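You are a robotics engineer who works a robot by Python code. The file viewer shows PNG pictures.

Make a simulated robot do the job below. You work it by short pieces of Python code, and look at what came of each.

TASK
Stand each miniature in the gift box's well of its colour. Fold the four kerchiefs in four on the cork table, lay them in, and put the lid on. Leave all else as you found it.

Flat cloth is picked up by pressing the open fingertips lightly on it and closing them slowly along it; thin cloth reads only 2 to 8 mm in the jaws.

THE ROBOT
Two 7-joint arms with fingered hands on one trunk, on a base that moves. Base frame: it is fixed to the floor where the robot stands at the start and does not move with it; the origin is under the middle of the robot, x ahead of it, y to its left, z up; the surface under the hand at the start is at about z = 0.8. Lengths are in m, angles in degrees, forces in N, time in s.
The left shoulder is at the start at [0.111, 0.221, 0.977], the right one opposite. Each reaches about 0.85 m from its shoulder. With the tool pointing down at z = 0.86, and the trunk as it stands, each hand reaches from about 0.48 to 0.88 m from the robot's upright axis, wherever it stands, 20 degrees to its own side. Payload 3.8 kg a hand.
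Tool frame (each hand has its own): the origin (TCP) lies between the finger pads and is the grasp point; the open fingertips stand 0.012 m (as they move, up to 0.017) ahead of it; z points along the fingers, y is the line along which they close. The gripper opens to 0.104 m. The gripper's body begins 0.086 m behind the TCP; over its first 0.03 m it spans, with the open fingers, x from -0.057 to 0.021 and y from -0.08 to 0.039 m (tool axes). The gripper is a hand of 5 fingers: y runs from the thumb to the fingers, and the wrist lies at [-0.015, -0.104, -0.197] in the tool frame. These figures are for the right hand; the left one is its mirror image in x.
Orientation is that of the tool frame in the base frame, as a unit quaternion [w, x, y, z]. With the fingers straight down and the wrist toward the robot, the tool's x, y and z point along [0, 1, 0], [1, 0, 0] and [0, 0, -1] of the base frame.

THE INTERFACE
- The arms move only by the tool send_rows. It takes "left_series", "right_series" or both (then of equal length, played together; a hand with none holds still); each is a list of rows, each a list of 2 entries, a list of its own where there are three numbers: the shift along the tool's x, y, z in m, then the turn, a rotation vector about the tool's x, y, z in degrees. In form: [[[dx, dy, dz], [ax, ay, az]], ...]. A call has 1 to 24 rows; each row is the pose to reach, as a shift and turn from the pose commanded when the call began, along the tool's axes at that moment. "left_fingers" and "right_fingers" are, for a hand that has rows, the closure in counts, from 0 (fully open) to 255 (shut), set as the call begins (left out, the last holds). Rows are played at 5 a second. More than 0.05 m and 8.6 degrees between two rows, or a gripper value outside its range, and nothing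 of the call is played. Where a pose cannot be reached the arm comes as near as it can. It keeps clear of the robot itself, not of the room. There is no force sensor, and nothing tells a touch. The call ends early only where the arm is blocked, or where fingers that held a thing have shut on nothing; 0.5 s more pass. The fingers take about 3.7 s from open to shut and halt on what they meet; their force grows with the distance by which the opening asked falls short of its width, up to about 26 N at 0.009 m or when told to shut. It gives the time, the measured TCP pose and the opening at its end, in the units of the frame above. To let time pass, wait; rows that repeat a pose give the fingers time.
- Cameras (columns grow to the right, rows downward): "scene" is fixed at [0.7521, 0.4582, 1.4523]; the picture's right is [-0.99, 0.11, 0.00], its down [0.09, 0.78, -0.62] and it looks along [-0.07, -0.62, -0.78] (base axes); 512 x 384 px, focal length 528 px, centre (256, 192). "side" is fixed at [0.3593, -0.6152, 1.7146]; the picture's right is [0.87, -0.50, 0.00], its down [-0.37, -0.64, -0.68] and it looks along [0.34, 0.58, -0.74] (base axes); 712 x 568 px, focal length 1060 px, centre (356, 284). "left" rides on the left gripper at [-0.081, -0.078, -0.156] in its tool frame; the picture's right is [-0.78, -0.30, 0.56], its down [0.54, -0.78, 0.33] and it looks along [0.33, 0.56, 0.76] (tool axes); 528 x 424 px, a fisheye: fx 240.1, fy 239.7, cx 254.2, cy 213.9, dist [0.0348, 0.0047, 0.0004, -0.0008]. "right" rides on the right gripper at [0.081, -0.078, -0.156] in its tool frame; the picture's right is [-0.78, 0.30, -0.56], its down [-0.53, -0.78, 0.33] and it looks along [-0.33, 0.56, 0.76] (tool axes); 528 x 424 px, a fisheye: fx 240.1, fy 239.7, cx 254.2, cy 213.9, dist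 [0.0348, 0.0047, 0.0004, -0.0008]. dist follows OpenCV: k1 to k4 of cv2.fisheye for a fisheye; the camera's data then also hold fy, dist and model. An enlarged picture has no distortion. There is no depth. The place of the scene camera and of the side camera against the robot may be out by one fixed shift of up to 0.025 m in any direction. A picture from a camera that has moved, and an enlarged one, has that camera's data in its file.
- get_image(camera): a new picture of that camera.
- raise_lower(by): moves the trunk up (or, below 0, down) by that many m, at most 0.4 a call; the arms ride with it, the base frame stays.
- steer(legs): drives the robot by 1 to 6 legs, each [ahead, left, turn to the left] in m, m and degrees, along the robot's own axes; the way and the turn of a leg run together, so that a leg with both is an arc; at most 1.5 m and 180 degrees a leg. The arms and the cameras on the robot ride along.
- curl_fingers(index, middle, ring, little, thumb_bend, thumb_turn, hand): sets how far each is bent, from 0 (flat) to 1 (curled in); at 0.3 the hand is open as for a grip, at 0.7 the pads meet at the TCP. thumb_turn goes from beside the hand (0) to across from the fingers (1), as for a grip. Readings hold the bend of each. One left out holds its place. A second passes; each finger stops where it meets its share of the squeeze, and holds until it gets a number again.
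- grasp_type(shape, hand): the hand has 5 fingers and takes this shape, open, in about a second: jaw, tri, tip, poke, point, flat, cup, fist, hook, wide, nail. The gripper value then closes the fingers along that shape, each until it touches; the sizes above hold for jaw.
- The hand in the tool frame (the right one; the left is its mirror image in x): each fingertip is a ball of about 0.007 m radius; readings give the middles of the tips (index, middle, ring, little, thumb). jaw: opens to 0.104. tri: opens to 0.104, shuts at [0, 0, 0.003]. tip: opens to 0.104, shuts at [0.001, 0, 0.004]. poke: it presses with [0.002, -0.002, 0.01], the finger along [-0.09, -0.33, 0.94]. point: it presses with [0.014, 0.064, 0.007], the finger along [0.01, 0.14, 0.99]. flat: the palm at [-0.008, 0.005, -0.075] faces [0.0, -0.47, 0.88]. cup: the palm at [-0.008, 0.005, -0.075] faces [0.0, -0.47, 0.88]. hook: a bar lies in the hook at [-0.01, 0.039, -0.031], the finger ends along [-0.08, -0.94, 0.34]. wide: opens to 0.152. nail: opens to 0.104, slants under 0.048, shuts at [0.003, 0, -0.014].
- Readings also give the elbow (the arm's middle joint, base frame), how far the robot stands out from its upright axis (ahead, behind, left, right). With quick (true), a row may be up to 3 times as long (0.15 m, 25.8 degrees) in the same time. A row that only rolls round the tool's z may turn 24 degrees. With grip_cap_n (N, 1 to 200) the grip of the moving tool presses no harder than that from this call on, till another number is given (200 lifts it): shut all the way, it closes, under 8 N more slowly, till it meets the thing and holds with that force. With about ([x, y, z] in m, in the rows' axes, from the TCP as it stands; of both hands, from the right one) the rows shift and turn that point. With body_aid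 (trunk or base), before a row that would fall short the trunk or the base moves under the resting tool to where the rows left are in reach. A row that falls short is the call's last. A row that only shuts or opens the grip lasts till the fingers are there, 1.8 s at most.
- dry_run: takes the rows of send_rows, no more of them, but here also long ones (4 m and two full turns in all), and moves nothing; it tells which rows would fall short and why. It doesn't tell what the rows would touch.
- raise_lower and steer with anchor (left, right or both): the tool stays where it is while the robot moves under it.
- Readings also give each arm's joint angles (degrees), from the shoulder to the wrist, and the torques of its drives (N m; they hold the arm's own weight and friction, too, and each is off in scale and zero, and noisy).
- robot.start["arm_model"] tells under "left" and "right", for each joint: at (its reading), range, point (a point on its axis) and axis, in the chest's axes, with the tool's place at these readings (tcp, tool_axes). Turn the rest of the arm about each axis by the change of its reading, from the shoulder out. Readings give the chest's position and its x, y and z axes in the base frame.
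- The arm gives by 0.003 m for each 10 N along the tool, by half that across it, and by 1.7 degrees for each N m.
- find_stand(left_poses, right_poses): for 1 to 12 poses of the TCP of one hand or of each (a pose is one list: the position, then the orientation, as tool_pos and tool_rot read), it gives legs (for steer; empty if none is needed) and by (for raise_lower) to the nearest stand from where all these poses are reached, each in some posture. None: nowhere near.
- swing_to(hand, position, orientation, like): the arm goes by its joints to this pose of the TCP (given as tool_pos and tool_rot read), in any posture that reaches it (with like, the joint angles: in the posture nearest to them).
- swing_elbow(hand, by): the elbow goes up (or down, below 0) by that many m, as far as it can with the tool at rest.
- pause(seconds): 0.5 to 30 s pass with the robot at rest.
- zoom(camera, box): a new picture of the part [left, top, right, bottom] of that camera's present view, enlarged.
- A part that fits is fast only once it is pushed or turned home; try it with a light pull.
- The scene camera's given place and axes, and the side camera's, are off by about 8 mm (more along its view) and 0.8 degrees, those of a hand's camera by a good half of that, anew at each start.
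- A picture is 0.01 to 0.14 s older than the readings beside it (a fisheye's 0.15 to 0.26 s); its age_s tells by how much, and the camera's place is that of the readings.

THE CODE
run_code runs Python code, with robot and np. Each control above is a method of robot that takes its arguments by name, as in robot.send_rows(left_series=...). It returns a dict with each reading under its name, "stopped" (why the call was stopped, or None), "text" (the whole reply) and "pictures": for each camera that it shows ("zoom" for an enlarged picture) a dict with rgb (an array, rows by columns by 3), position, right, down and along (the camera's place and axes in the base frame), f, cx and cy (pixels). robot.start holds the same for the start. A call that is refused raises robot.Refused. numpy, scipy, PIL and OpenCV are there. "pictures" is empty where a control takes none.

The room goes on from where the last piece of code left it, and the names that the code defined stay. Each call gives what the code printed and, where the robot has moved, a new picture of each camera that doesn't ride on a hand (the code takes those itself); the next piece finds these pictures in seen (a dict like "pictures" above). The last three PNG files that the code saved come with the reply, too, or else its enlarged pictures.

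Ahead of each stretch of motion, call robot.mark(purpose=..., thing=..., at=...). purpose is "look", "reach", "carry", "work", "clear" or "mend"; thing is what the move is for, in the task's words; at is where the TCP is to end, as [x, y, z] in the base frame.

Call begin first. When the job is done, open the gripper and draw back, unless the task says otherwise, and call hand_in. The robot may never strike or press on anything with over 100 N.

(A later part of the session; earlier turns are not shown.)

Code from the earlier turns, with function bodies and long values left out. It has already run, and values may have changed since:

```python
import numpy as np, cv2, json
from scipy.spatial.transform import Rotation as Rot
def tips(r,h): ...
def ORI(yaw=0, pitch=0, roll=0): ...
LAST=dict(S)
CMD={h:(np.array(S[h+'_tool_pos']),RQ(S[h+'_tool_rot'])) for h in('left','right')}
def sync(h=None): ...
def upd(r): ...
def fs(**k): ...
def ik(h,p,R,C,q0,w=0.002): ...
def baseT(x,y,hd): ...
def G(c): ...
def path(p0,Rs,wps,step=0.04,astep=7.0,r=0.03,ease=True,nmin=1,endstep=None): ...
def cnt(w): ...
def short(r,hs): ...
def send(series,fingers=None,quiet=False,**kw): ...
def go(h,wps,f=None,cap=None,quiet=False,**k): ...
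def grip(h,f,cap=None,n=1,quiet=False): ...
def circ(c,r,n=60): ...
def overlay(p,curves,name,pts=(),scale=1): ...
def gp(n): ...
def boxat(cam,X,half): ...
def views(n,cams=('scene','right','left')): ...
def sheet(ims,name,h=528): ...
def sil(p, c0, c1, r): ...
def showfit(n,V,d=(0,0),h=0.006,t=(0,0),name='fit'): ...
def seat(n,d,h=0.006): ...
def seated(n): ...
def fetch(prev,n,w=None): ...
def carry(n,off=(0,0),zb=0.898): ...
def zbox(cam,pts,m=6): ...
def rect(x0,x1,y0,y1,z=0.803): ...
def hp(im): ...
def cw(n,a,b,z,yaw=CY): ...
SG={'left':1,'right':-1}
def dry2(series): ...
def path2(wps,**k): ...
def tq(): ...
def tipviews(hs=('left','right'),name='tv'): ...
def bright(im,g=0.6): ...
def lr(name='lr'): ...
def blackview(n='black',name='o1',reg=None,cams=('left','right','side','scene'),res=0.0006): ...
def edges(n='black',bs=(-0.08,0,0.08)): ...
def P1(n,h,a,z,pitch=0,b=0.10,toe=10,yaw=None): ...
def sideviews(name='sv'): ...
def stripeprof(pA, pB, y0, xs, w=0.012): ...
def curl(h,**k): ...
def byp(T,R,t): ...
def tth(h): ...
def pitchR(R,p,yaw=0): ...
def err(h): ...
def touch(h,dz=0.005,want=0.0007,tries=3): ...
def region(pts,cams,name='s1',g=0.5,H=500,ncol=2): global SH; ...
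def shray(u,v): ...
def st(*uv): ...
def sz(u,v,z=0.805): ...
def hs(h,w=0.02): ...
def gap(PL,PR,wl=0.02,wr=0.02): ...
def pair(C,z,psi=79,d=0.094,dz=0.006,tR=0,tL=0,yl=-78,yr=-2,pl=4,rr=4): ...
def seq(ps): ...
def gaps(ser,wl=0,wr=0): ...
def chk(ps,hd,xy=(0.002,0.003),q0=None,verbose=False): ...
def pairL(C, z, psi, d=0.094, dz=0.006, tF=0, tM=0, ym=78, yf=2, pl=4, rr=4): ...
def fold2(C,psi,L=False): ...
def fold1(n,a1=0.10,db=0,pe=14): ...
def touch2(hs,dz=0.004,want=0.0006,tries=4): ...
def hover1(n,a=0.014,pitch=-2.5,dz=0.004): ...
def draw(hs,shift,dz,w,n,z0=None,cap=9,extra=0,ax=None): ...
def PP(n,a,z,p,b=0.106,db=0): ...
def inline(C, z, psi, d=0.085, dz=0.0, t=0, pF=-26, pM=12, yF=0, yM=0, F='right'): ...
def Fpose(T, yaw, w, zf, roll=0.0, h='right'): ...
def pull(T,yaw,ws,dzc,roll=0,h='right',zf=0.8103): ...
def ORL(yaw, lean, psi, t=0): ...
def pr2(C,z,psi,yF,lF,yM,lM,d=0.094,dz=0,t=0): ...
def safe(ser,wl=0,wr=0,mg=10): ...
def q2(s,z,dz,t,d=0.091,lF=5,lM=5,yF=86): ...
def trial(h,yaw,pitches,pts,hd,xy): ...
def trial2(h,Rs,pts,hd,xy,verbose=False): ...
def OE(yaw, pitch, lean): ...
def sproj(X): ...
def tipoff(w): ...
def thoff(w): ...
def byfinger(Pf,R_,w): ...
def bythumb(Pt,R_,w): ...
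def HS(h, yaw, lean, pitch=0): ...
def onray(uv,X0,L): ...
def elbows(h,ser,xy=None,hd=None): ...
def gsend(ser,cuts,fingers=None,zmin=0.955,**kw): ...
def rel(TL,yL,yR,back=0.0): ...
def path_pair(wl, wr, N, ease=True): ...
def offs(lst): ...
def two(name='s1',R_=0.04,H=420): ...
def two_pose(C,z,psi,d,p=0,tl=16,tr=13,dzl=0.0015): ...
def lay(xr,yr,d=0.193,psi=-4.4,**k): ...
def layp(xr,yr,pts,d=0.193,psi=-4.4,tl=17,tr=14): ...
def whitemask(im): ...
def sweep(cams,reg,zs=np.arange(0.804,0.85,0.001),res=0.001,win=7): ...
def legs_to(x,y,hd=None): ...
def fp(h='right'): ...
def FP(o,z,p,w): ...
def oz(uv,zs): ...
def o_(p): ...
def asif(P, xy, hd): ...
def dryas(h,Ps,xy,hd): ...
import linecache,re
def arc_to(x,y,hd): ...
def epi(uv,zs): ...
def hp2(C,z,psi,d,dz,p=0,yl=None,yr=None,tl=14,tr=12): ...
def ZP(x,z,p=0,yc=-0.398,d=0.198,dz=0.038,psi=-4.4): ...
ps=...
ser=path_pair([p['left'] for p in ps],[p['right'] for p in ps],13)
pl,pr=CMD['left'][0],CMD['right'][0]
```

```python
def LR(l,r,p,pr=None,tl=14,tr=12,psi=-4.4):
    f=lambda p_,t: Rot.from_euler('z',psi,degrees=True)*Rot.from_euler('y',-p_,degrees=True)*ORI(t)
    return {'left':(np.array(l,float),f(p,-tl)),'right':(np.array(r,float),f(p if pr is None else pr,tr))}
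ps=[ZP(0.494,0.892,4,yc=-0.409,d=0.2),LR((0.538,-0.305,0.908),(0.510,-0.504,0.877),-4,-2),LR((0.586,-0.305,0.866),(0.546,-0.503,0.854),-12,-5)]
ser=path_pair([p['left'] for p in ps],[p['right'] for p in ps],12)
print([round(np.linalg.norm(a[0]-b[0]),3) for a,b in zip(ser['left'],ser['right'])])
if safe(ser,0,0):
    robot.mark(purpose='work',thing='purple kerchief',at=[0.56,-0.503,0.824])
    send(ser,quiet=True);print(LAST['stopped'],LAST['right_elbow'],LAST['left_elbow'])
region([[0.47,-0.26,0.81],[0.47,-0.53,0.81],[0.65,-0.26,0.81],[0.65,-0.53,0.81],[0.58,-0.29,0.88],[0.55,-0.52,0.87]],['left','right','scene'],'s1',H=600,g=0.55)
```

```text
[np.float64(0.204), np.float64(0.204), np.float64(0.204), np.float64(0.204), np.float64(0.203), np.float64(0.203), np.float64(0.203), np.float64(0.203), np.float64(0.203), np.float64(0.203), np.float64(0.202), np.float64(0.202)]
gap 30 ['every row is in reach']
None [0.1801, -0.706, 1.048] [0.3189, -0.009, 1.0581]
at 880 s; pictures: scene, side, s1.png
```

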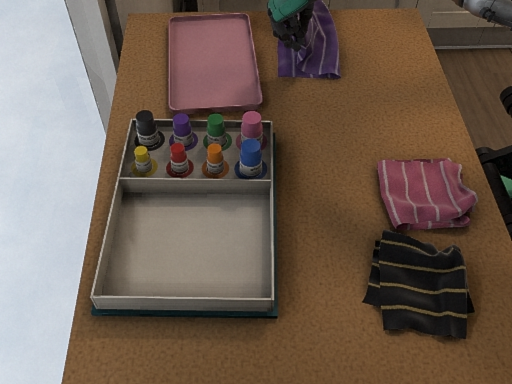

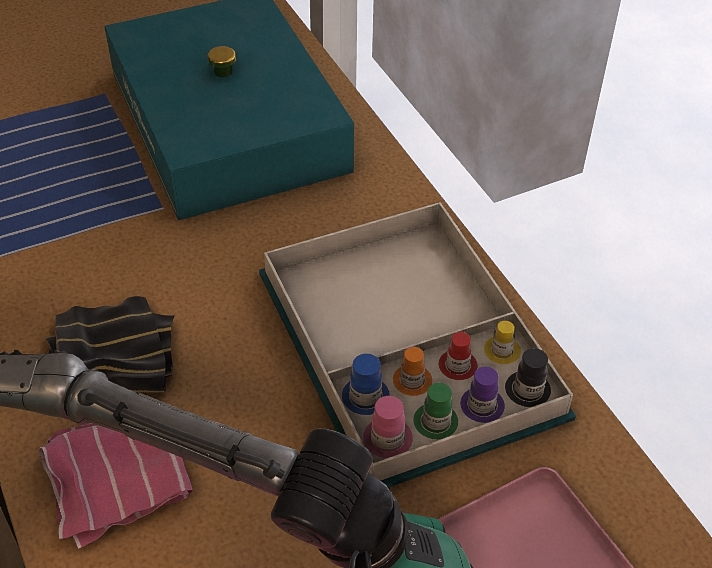

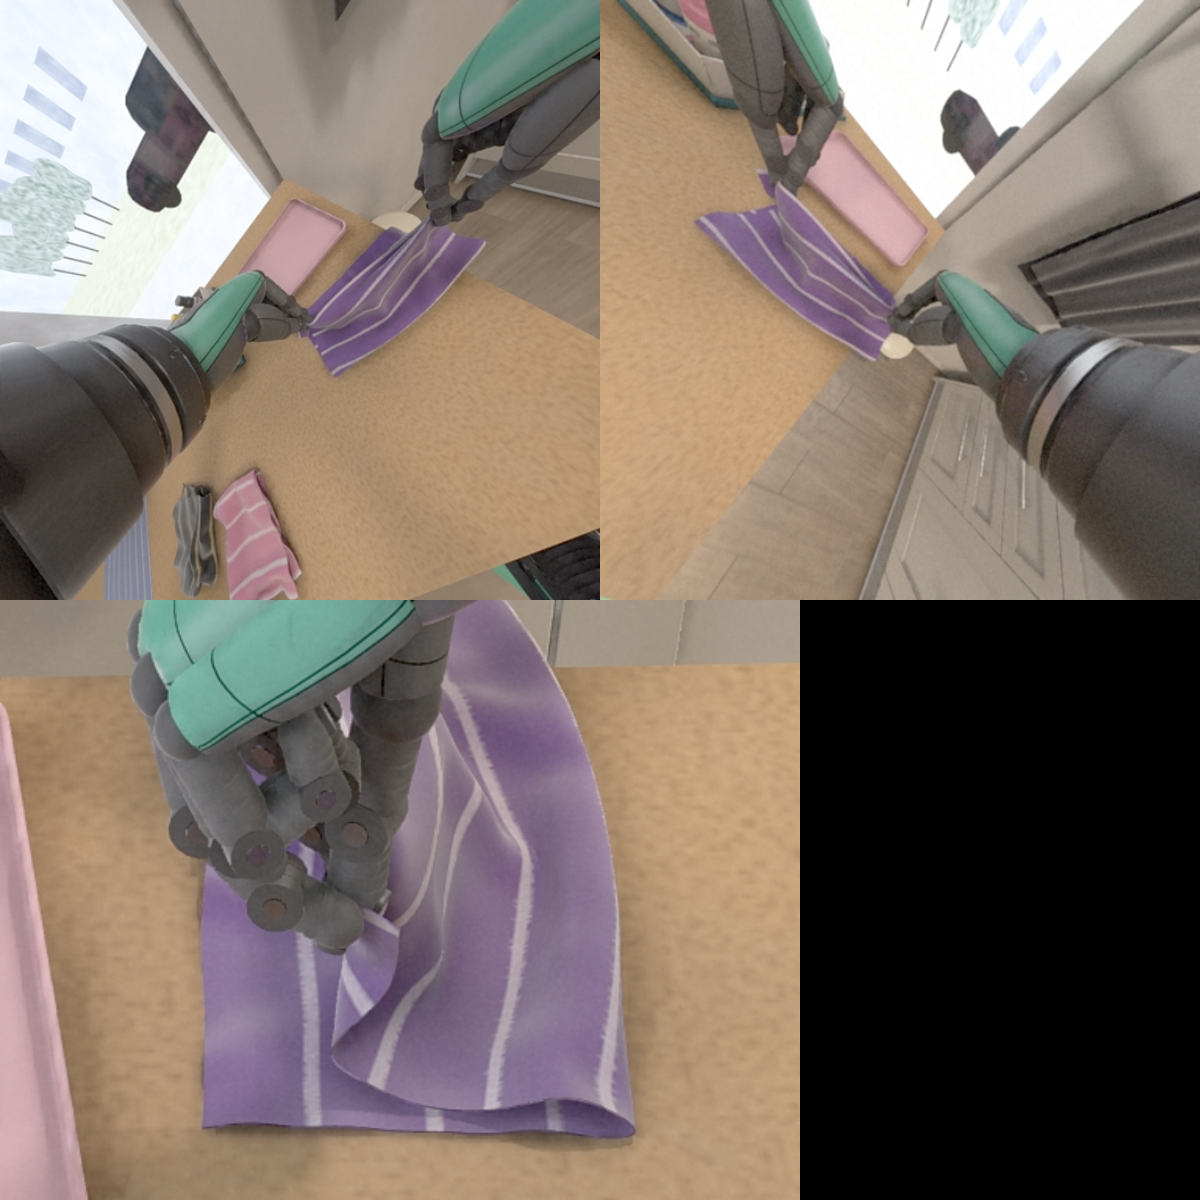

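```python
ps=[LR((0.606,-0.303,0.843),(0.563,-0.503,0.840),-19,-6),LR((0.616,-0.302,0.826),(0.563,-0.502,0.828),-25,-6)]
ser=path_pair([p['left'] for p in ps],[p['right'] for p in ps],7)
print([round(np.linalg.norm(a[0]-b[0]),3) for a,b in zip(ser['left'],ser['right'])],elbows('left',ser['left'][::2]))
if safe(ser,0,0):
    send(ser,quiet=True);print(LAST['stopped'],LAST['right_elbow'],LAST['left_elbow'])
blackview('purple','o1',reg=(0.46,0.68,-0.55,-0.24),cams=('scene','left','right'),res=0.0005)
two(R_=0.05)
```

```text
[np.float64(0.203), np.float64(0.203), np.float64(0.204), np.float64(0.205), np.float64(0.206), np.float64(0.207), np.float64(0.207)] [(np.float64(1.05), -71, 0), (np.float64(1.035), -74, 0), (np.float64(1.02), -78, 0), (np.float64(1.01), -81, 5)]
gap 39 ['every row is in reach']
None [0.1957, -0.697, 1.0388] [0.318, -0.112, 1.014]
at 882 s; pictures: scene, side, o1.png, s1.png
```

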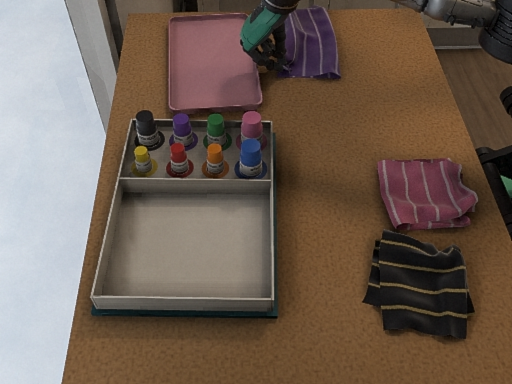

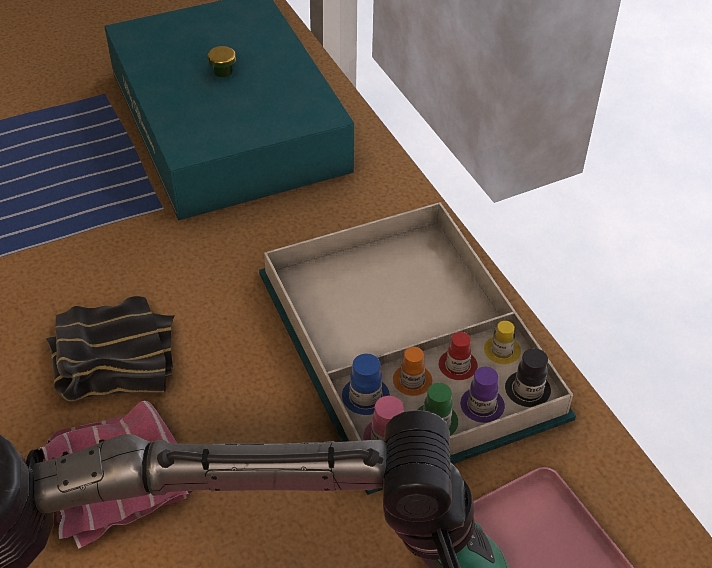

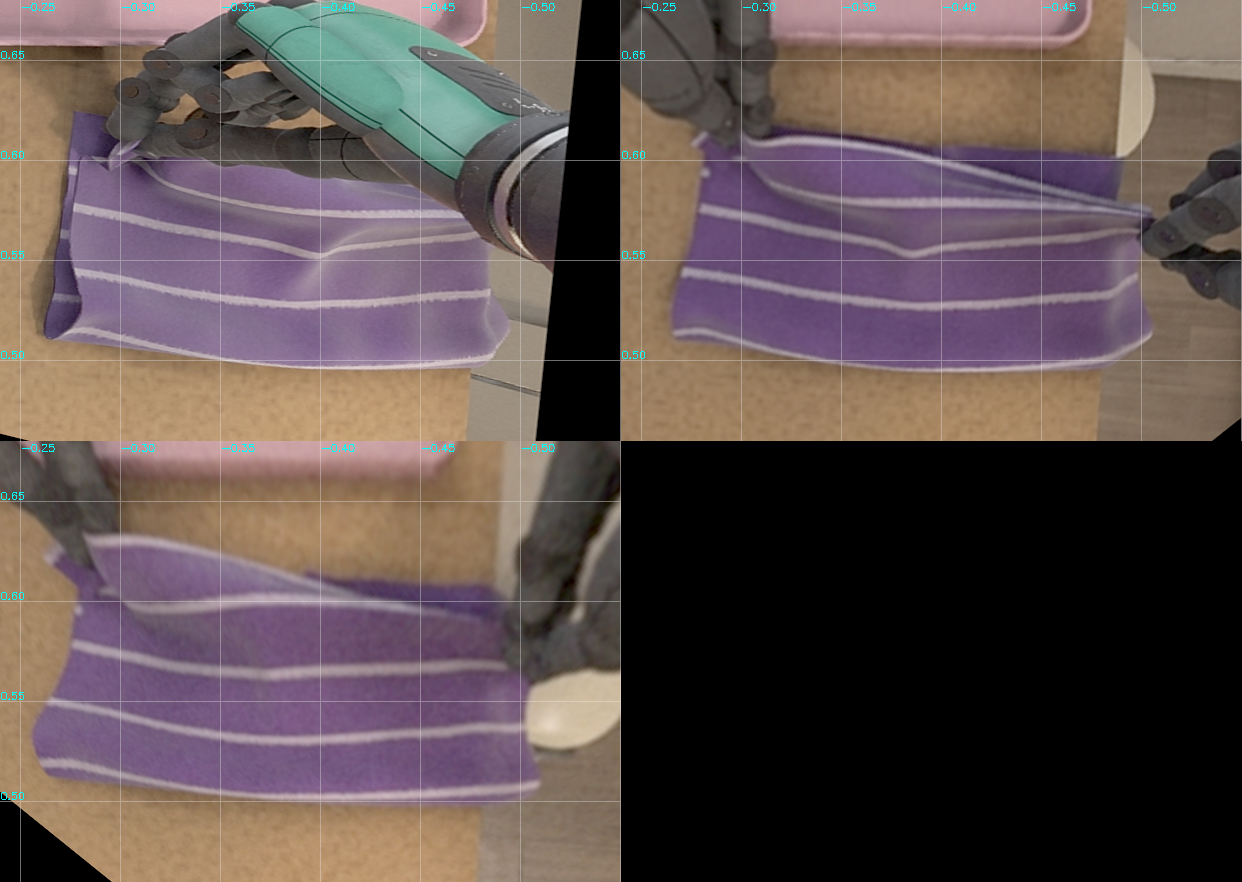

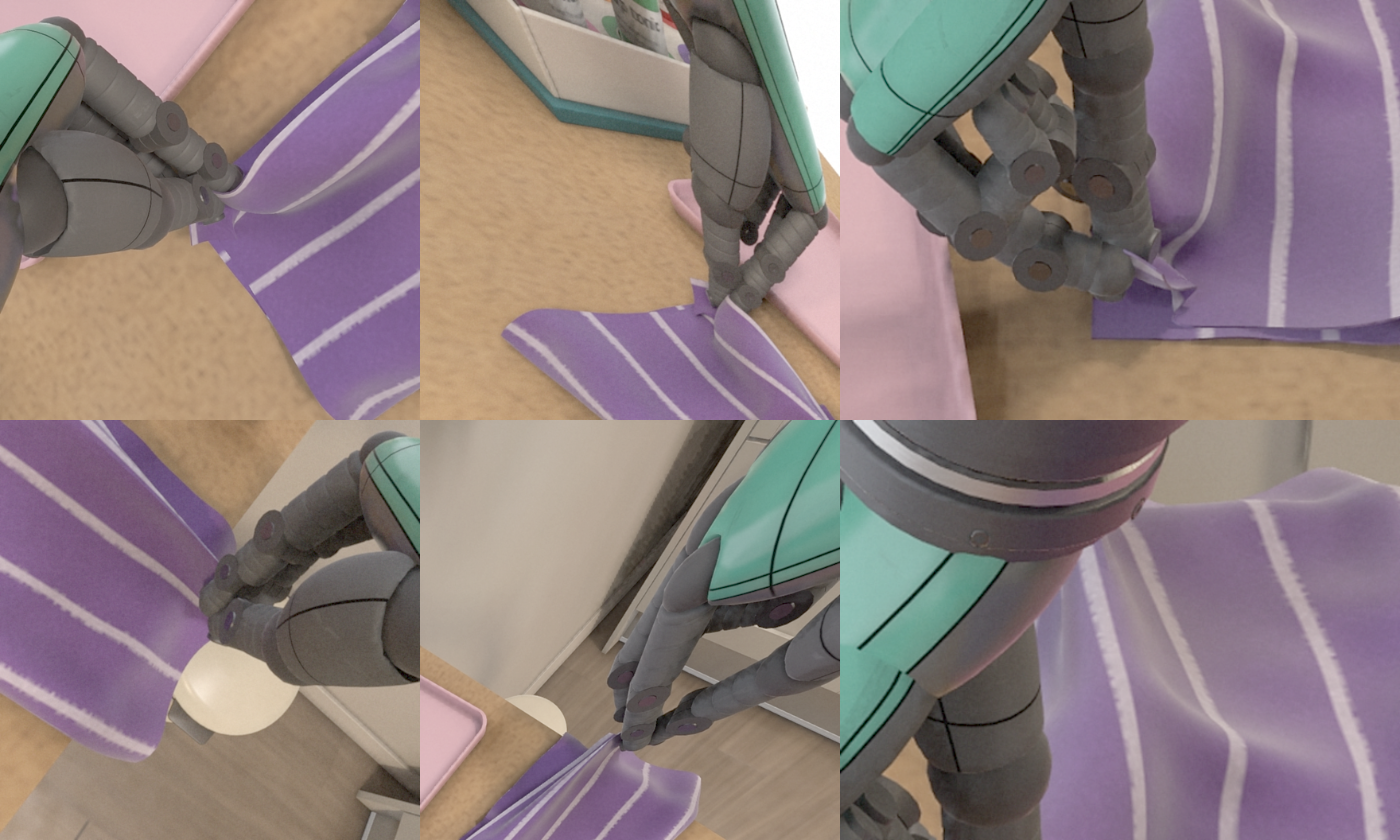

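```python
region(rect(0.53,0.62,-0.525,-0.42,0.805)+rect(0.55,0.59,-0.52,-0.45,0.84),['left','right','scene'],'s1',H=700,g=0.5)
```

```text
at 882 s; pictures: s1.png
```

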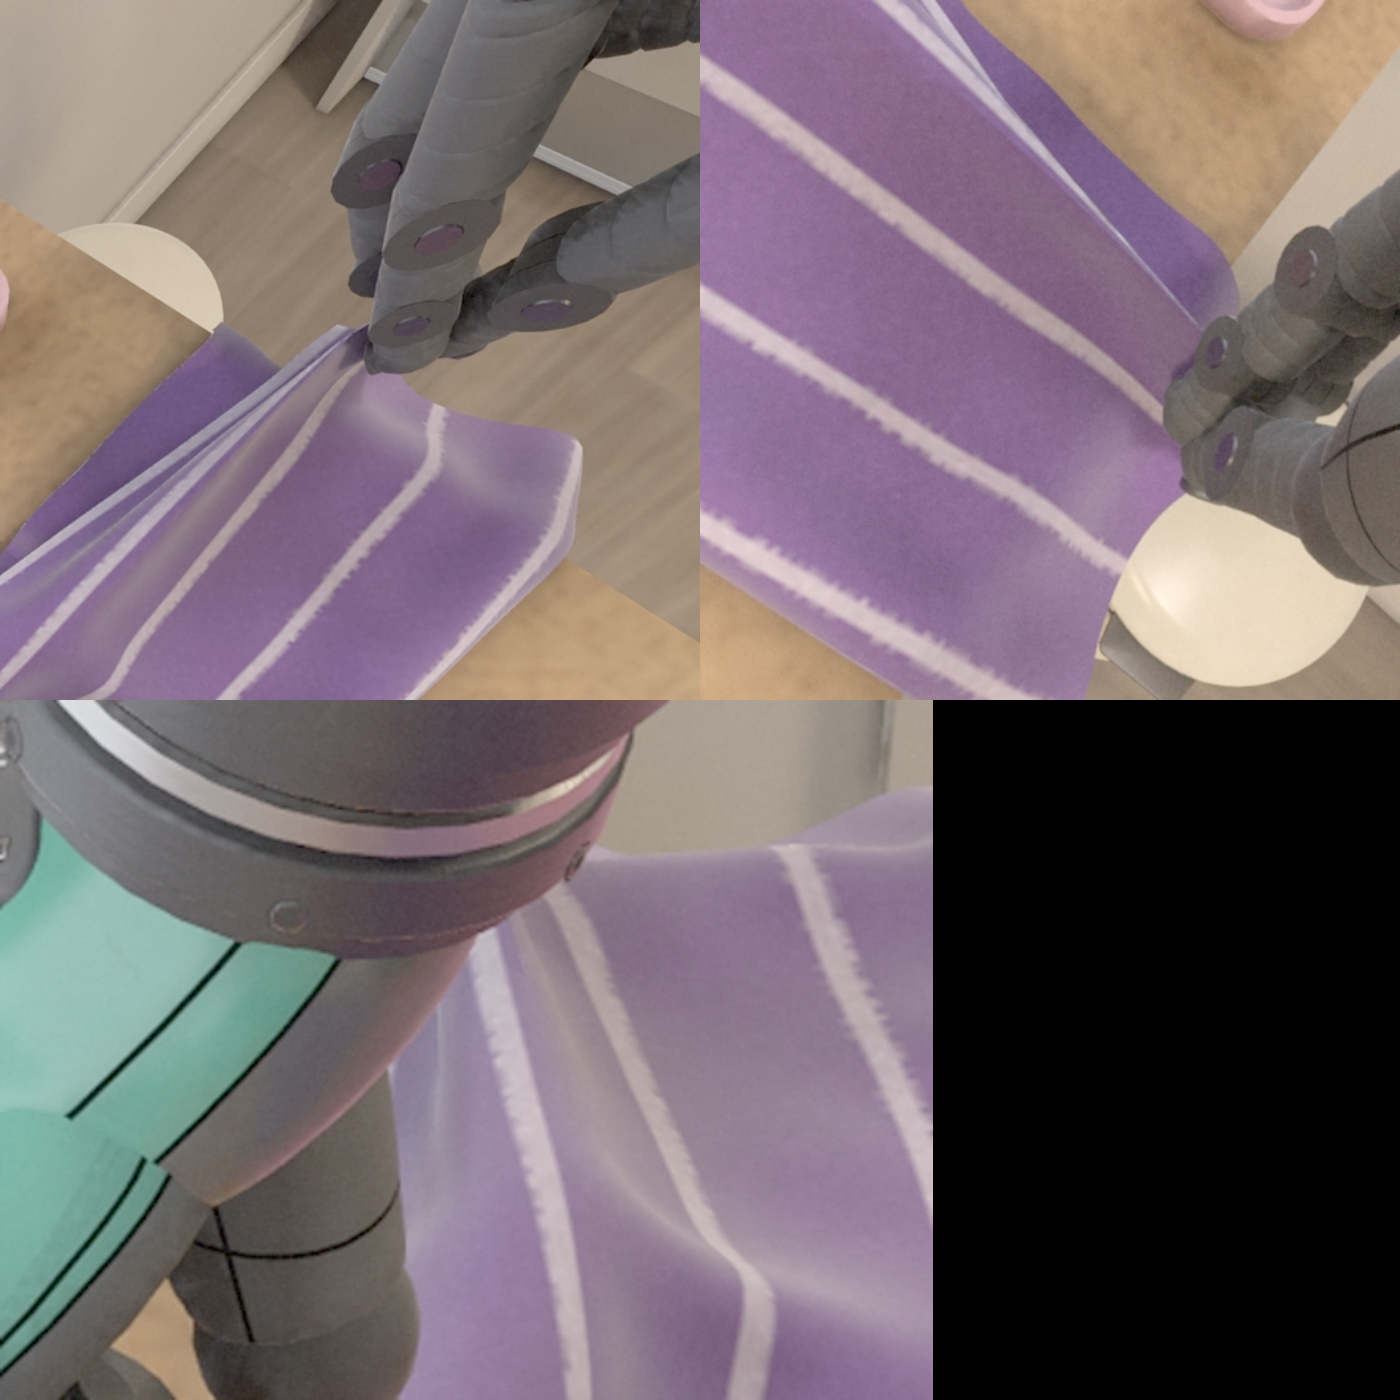

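```python
TL=CMD['left'][0]+CMD['left'][1].apply(thoff(0));TR=CMD['right'][0]+CMD['right'][1].apply(thoff(0));print(TL,TR)
N=7;ser={'left':[],'right':[]}
for k in range(1,N+1):
    u=k/N;q=LR((0,0,0),(0,0,0),-25+15*min(1,1.6*u),-6+2*u)
    ser['left'].append(bythumb(TL+np.array([-0.003,0,-0.003])*u,q['left'][1],0.016*min(1,k/3)))
    ser['right'].append(bythumb(TR+np.array([0.002,0,-0.005])*u,q['right'][1],0.038*u))
if safe(ser,0.016,0.04):
    robot.mark(purpose='clear',thing='purple kerchief',at=ser['right'][-1][0].round(3).tolist())
    send(ser,{'left':cnt(0.016),'right':cnt(0.038)},quiet=True,grip_cap_n=9);print(LAST['stopped'],{h:np.round(tips(LAST,h)[[0,1,4]],4).tolist() for h in SG})
blackview('purple','o1',reg=(0.46,0.68,-0.55,-0.24),cams=('scene','left','right'),res=0.0005)
two(R_=0.05)
```

```text
[ 0.6081 -0.2994  0.827 ] [ 0.5549 -0.503   0.8263]
gap 28 ['every row is in reach']
None {'left': [[0.6299, -0.3167, 0.8167], [0.635, -0.3007, 0.8159], [0.6038, -0.299, 0.8221]], 'right': [[0.6082, -0.4868, 0.8166], [0.6105, -0.5053, 0.8156], [0.5572, -0.503, 0.8211]]}
at 883 s; pictures: scene, side, o1.png, s1.png
```

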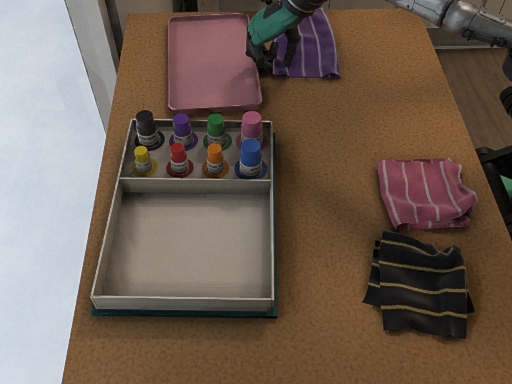

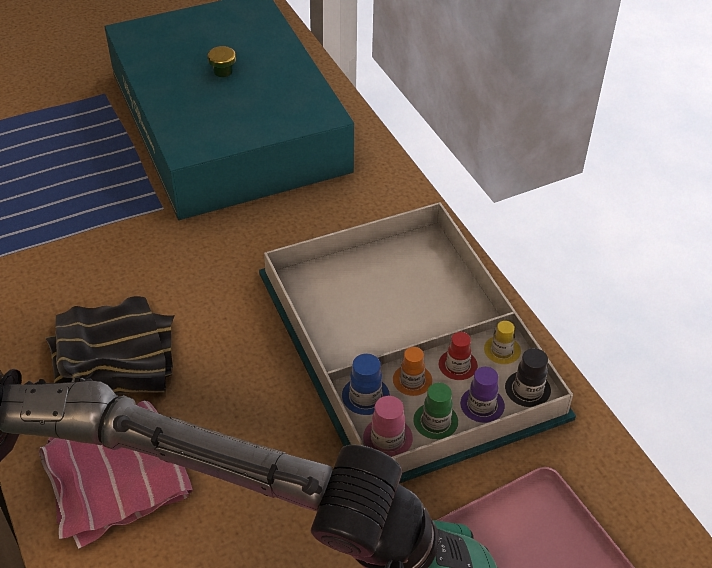

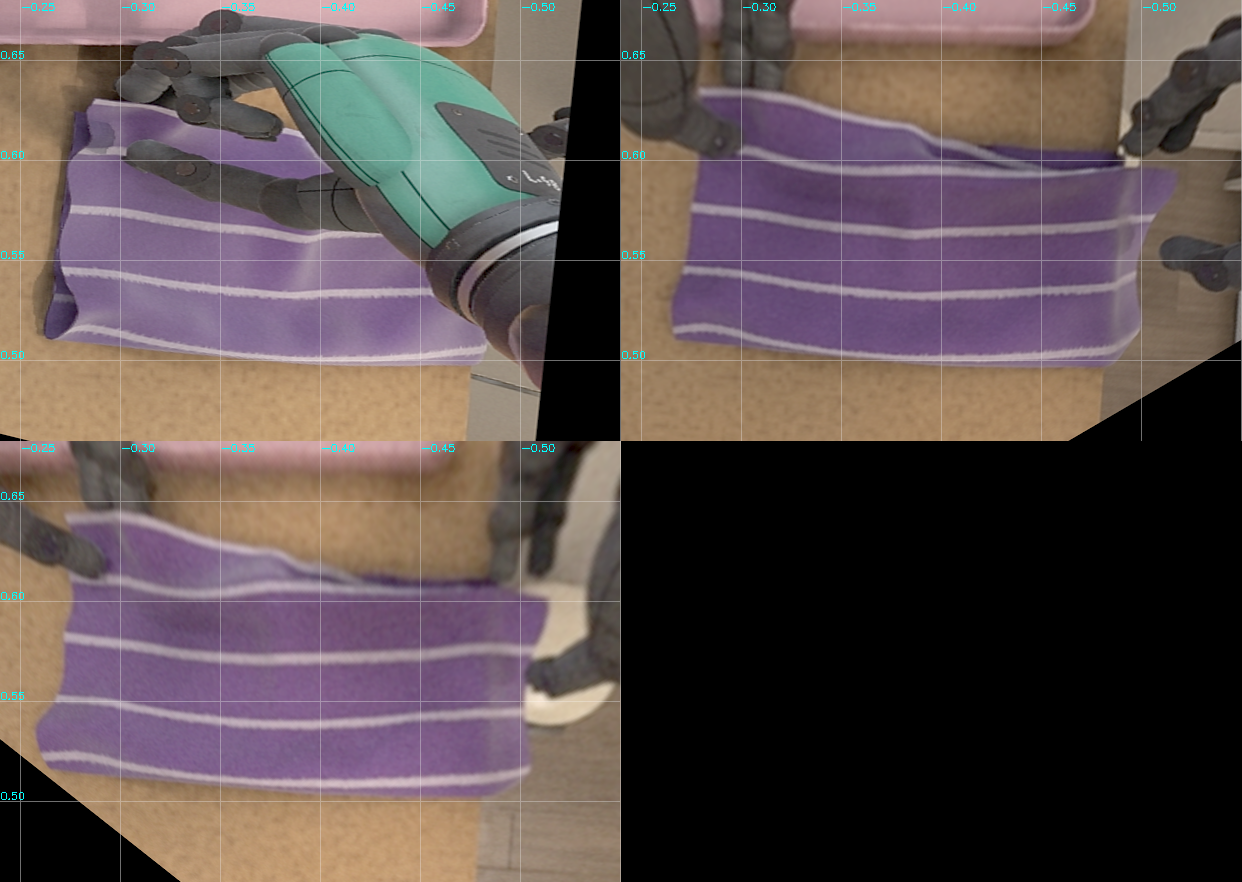

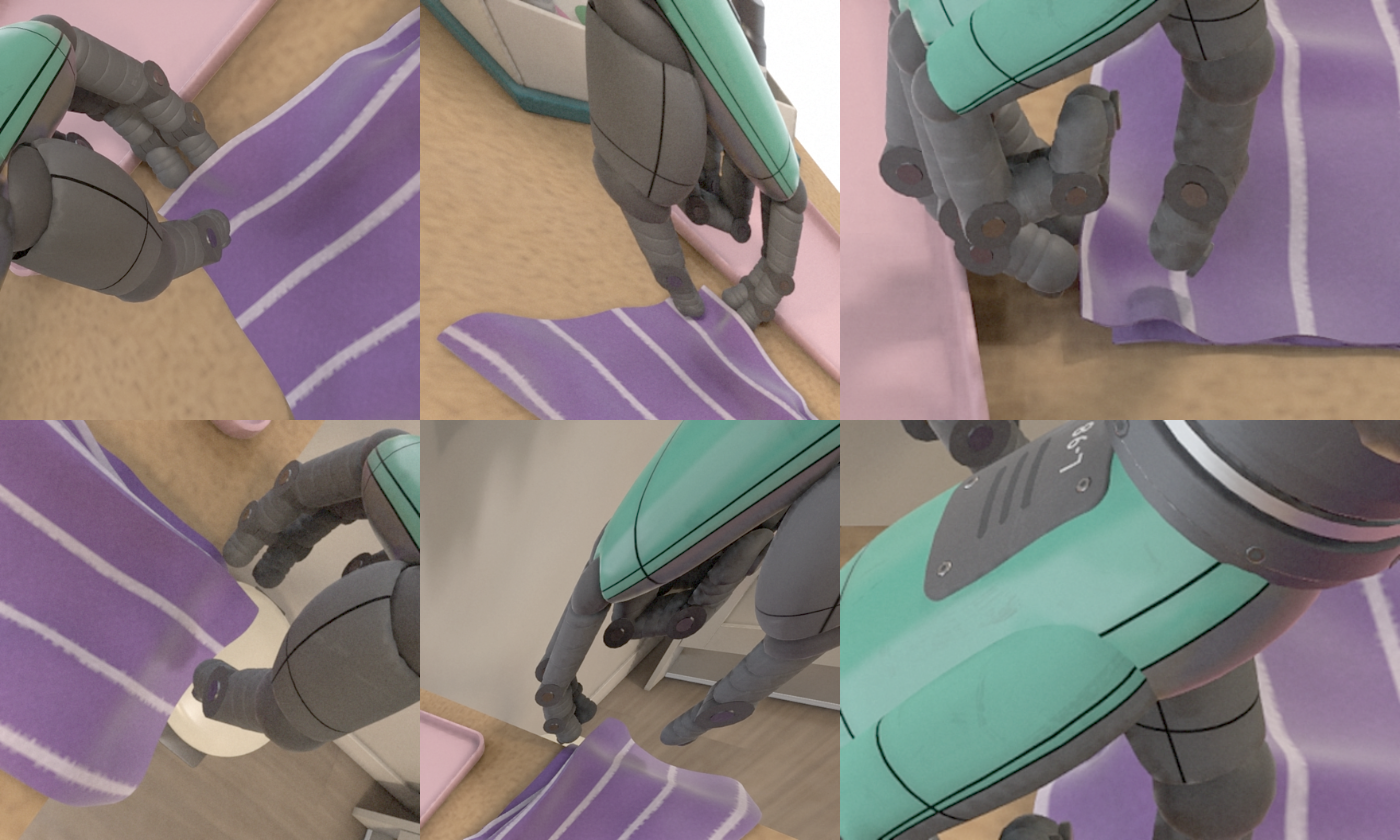

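```python
ks=sorted([k for k in linecache.cache if re.fullmatch(r'code\d+',k)],key=lambda k:int(k[4:]))
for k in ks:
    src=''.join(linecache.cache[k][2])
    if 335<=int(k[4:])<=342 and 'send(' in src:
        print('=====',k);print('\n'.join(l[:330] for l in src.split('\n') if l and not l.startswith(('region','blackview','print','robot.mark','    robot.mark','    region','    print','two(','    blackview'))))
yaw=-94;Te=np.array([0.550,-0.4853,0]);w0=0.068
Ps=[FP(0.05,0.81,-38,w0),FP(0.04,0.765,-43,w0),FP(0.01,0.765,-43,w0),FP(0.008,0.809,-40,w0),FP(0.004,0.816,-30,0),FP(0.11,0.84,-25,0),(np.array([0.545,-0.555,0.892]),ORI(-94,-6)),(np.array([0.55,-0.515,0.902]),ORI(-94,6)),(np.array([0.553,-0.475,0.876]),ORI(-94,18)),(np.array([0.556,-0.428,0.836]),ORI(-94,27)),(np.array([0.558,-0.39,0.836]),ORI(-94,27))]
for xy,hd in [((-0.088,-0.248),-2.8),((-0.06,-0.2),-10),((-0.05,-0.1),-15),((-0.04,-0.05),-20),((-0.03,0.0),-25),((-0.05,-0.15),-25),((-0.04,-0.1),0),((-0.04,-0.2),-20)]:
    print(xy,hd,trial2('right',[p[1] for p in Ps],[p[0] for p in Ps],hd,xy))
```

```text
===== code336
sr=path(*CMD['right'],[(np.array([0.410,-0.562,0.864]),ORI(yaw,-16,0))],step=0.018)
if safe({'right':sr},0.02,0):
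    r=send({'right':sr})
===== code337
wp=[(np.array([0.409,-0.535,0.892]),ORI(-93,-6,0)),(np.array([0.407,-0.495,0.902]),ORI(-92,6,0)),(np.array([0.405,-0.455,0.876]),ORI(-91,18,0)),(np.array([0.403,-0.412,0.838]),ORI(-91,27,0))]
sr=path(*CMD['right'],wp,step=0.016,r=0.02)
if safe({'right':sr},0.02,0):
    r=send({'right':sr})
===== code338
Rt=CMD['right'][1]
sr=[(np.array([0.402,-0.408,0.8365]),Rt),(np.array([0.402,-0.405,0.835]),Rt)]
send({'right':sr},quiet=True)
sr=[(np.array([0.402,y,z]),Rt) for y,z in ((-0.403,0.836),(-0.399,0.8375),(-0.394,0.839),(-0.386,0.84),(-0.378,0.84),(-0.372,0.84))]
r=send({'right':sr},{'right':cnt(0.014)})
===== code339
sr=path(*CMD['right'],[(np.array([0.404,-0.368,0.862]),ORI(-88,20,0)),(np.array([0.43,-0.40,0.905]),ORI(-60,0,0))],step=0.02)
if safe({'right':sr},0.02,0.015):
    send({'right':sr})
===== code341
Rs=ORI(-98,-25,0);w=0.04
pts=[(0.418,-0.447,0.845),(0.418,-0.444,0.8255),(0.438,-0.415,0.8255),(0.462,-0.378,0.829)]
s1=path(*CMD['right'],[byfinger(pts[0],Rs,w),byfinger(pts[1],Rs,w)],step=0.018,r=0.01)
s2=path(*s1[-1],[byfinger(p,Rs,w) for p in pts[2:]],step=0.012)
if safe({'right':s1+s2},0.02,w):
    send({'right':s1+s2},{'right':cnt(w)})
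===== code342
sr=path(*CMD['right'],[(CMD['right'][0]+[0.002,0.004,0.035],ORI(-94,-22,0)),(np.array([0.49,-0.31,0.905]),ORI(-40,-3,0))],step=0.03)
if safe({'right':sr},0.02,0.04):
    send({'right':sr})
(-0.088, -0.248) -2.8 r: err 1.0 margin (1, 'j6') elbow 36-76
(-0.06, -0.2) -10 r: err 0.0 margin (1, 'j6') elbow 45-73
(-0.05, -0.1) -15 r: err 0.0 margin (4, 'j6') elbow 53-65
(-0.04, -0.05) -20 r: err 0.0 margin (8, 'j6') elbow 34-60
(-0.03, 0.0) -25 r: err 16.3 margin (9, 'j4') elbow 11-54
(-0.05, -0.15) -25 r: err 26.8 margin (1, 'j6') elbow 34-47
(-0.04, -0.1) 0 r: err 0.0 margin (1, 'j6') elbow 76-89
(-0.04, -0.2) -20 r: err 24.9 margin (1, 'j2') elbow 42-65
at 883 s; pictures: none, as the robot has not moved
```

```python
pl,Rl=CMD['left'];pr,Rr=CMD['right']
wl=[(pl+[0.008,0.001,0.014],Rl),(pl+[0.008,0.01,0.05],ORI(-22,-8)),(np.array([0.51,-0.21,0.935]),ORI(-48,0))]
wr=[(pr+[0,-0.012,0.006],Rr),(pr+[-0.008,-0.035,0.025],ORI(-8,-8)),(np.array([0.555,-0.545,0.865]),ORI(-55,-25))]
ser=path_pair(wl,wr,12)
print(elbows('left',ser['left'][::3]),elbows('right',ser['right'][::3]))
if safe(ser,0.016,0.06):
    robot.mark(purpose='reach',thing='purple kerchief',at=[0.55,-0.48,0.825])
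    r=send({h:v[:3] for h,v in ser.items()},quiet=True);r=send({h:v[3:] for h,v in ser.items()},{'right':cnt(w0)},quiet=True);print(r['stopped'])
    r=upd(robot.steer(legs=[arc_to(-0.05,-0.07,-15)],anchor='right'));sync();print(r['stopped'],LAST['robot x, y, heading'],CMD['right'][0],CMD['left'][0],LAST['right_elbow'],LAST['right_joint angles'])
blackview('purple','o1',reg=(0.46,0.68,-0.55,-0.24),cams=('scene','left','right'),res=0.0005)
region(rect(0.48,0.63,-0.53,-0.42,0.805)+rect(0.48,0.63,-0.53,-0.46,0.77),['left','right','scene'],'s1',H=500,g=0.5)
```

```text
[(np.float64(1.031), -64, 0), (np.float64(1.034), -66, 0), (np.float64(1.048), -67, 0), (np.float64(1.061), -64, 0)] [(np.float64(1.041), -56, 0), (np.float64(1.041), -57, 0), (np.float64(1.054), -65, 0), (np.float64(1.068), -82, 0)]
gap 30 ['every row is in reach']
Traceback (most recent call last):
  File "code421", line 8, in <module>
    r=send({h:v[:3] for h,v in ser.items()},quiet=True);r=send({h:v[3:] for h,v in ser.items()},{'right':cnt(w0)},quiet=True);print(r['stopped'])
                                                          ~~~~^^^^^^^^^^^^^^^^^^^^^^^^^^^^^^^^^^^^^^^^^^^^^^^^^^^^^^^^^^^^^^^
  File "code17", line 48, in send
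    r=upd(robot.send_rows(**a,**kw))
          ~~~~~~~~~~~~~~~^^^^^^^^^^
Refused: row 5 steps farther than a row can; nothing moved
at 885 s; pictures: scene, side
```

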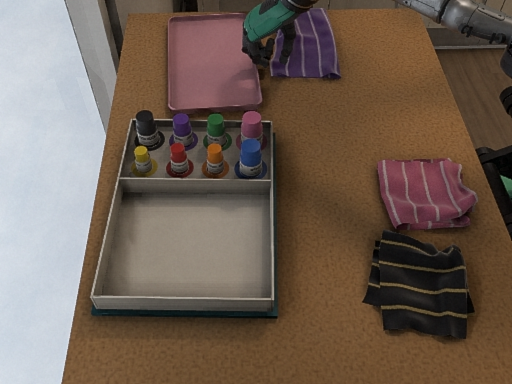

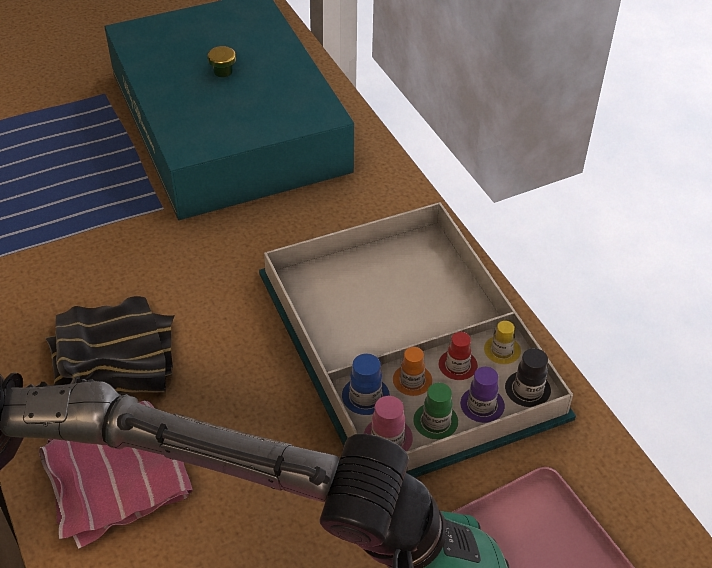

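```python
ser=path2({'left':wl[1:],'right':wr[1:]},step=0.025)
if safe(ser,0.016,0.06):
    r=send(ser,{'right':cnt(w0)},quiet=True);print(r['stopped'])
    r=upd(robot.steer(legs=[arc_to(-0.05,-0.07,-15)],anchor='right'));sync();print(r['stopped'],LAST['robot x, y, heading'],CMD['right'][0],CMD['left'][0],LAST['right_elbow'],LAST['right_joint angles'])
blackview('purple','o1',reg=(0.46,0.68,-0.55,-0.24),cams=('scene','left','right'),res=0.0005)
region(rect(0.48,0.63,-0.53,-0.42,0.805)+rect(0.48,0.63,-0.53,-0.46,0.77),['left','right','scene'],'s1',H=500,g=0.5)
```

```text
gap 39 ['every row is in reach']
None
None [-0.043, -0.0649, -15.6] [ 0.554  -0.5429  0.8653] [ 0.5417 -0.1561  0.9339] [0.2091, -0.5039, 1.0521] [128.7, 32.3, -107.1, 47.5, 96.4, -87.7, 53.3]
at 892 s; pictures: scene, side, o1.png, s1.png
```

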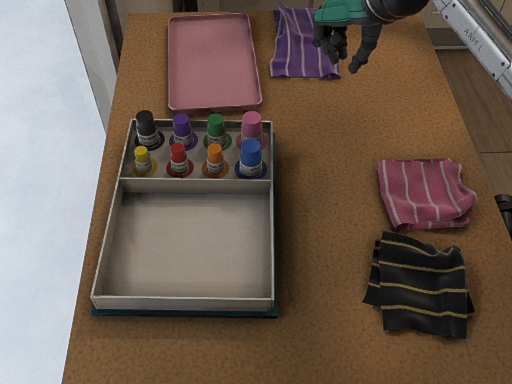

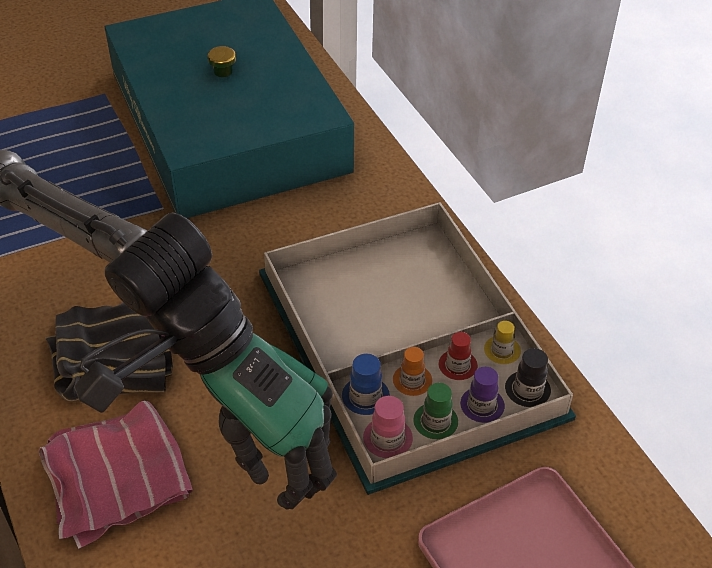

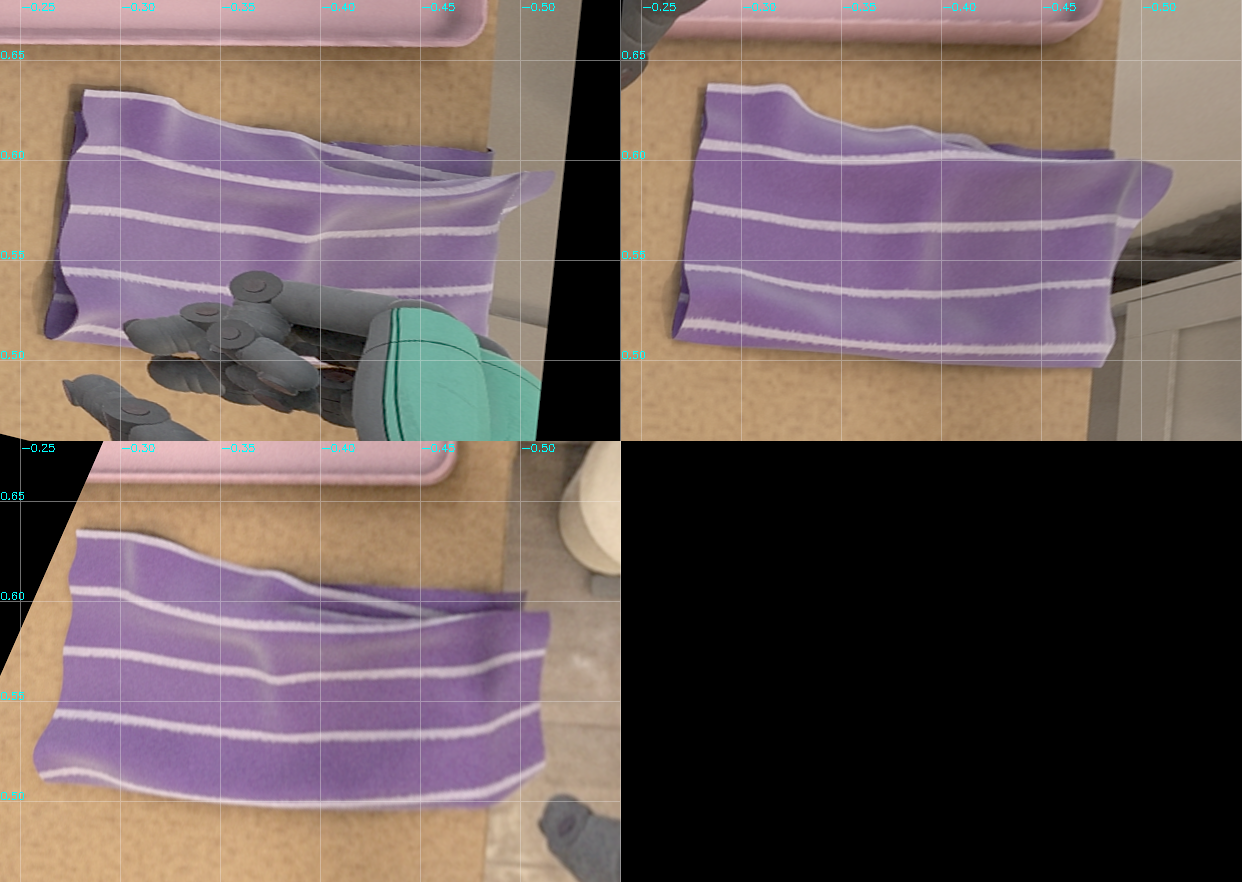

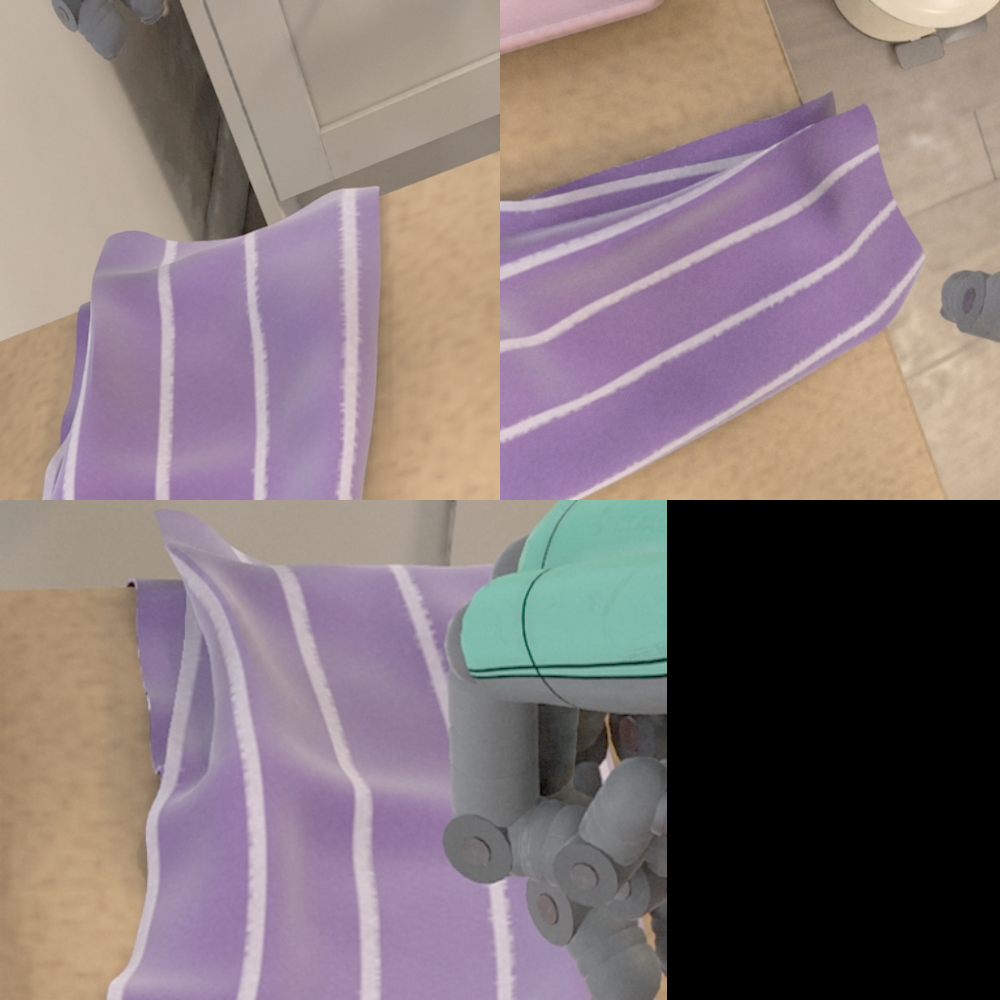

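```python
Te=np.array([0.549,-0.4855,0]);w0=0.068
sa=path(*CMD['right'],[FP(0.062,0.80,-38,w0),FP(0.045,0.764,-44,w0)],step=0.02,r=0.015)
sb=path(*sa[-1],[FP(0.0105,0.764,-44,w0),FP(0.0092,0.785,-42,w0),FP(0.0088,0.803,-40,w0),FP(0.008,0.8095,-40,w0)],step=0.0095,r=0.005)
print(len(sa),len(sb),[round((p+R_.apply(thoff(w0)))[2],3) for p,R_ in sa+sb],elbows('right',(sa+sb)[::4]))
if safe({'right':sa+sb},0.016,w0):
    robot.mark(purpose='reach',thing='purple kerchief',at=sb[-1][0].round(3).tolist())
    r=send({'right':sa+sb});print(np.round(tips(LAST,'right')[[0,1,4]],4))
region(rect(0.48,0.63,-0.54,-0.42,0.805)+rect(0.48,0.63,-0.53,-0.46,0.84),['left','right','scene'],'s1',H=560,g=0.5)
```

```text
9 10 [np.float64(0.878), np.float64(0.873), np.float64(0.868), np.float64(0.864), np.float64(0.859), np.float64(0.854), np.float64(0.841), np.float64(0.829), np.float64(0.823), np.float64(0.823), np.float64(0.823), np.float64(0.823), np.float64(0.823), np.float64(0.83), np.float64(0.838), np.float64(0.846), np.float64(0.855), np.float64(0.861), np.float64(0.864)] [(np.float64(1.05), -88, 0), (np.float64(1.038), -91, 0), (np.float64(1.014), -88, 0), (np.float64(1.017), -86, 0), (np.float64(1.036), -90, 0)]
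gap 224 ['every row is in reach']
t=895.8 stopped=None
 right: pos [0.5508, -0.4643, 0.8387] err_mm [ 0.3  0.4 -0.2] rot_err [ 0.1  0.2 -0.2] open 0.0679 q [126.2, 34.7, -105.0, 57.2, 107.0, -91.5, 99.8] right joints allow a turn about the tool's z of: [20.0, -150.0]
[[ 0.5572 -0.4932  0.8089]
 [ 0.5389 -0.4928  0.8094]
 [ 0.5536 -0.4303  0.863 ]]
at 896 s; pictures: scene, side, s1.png
```

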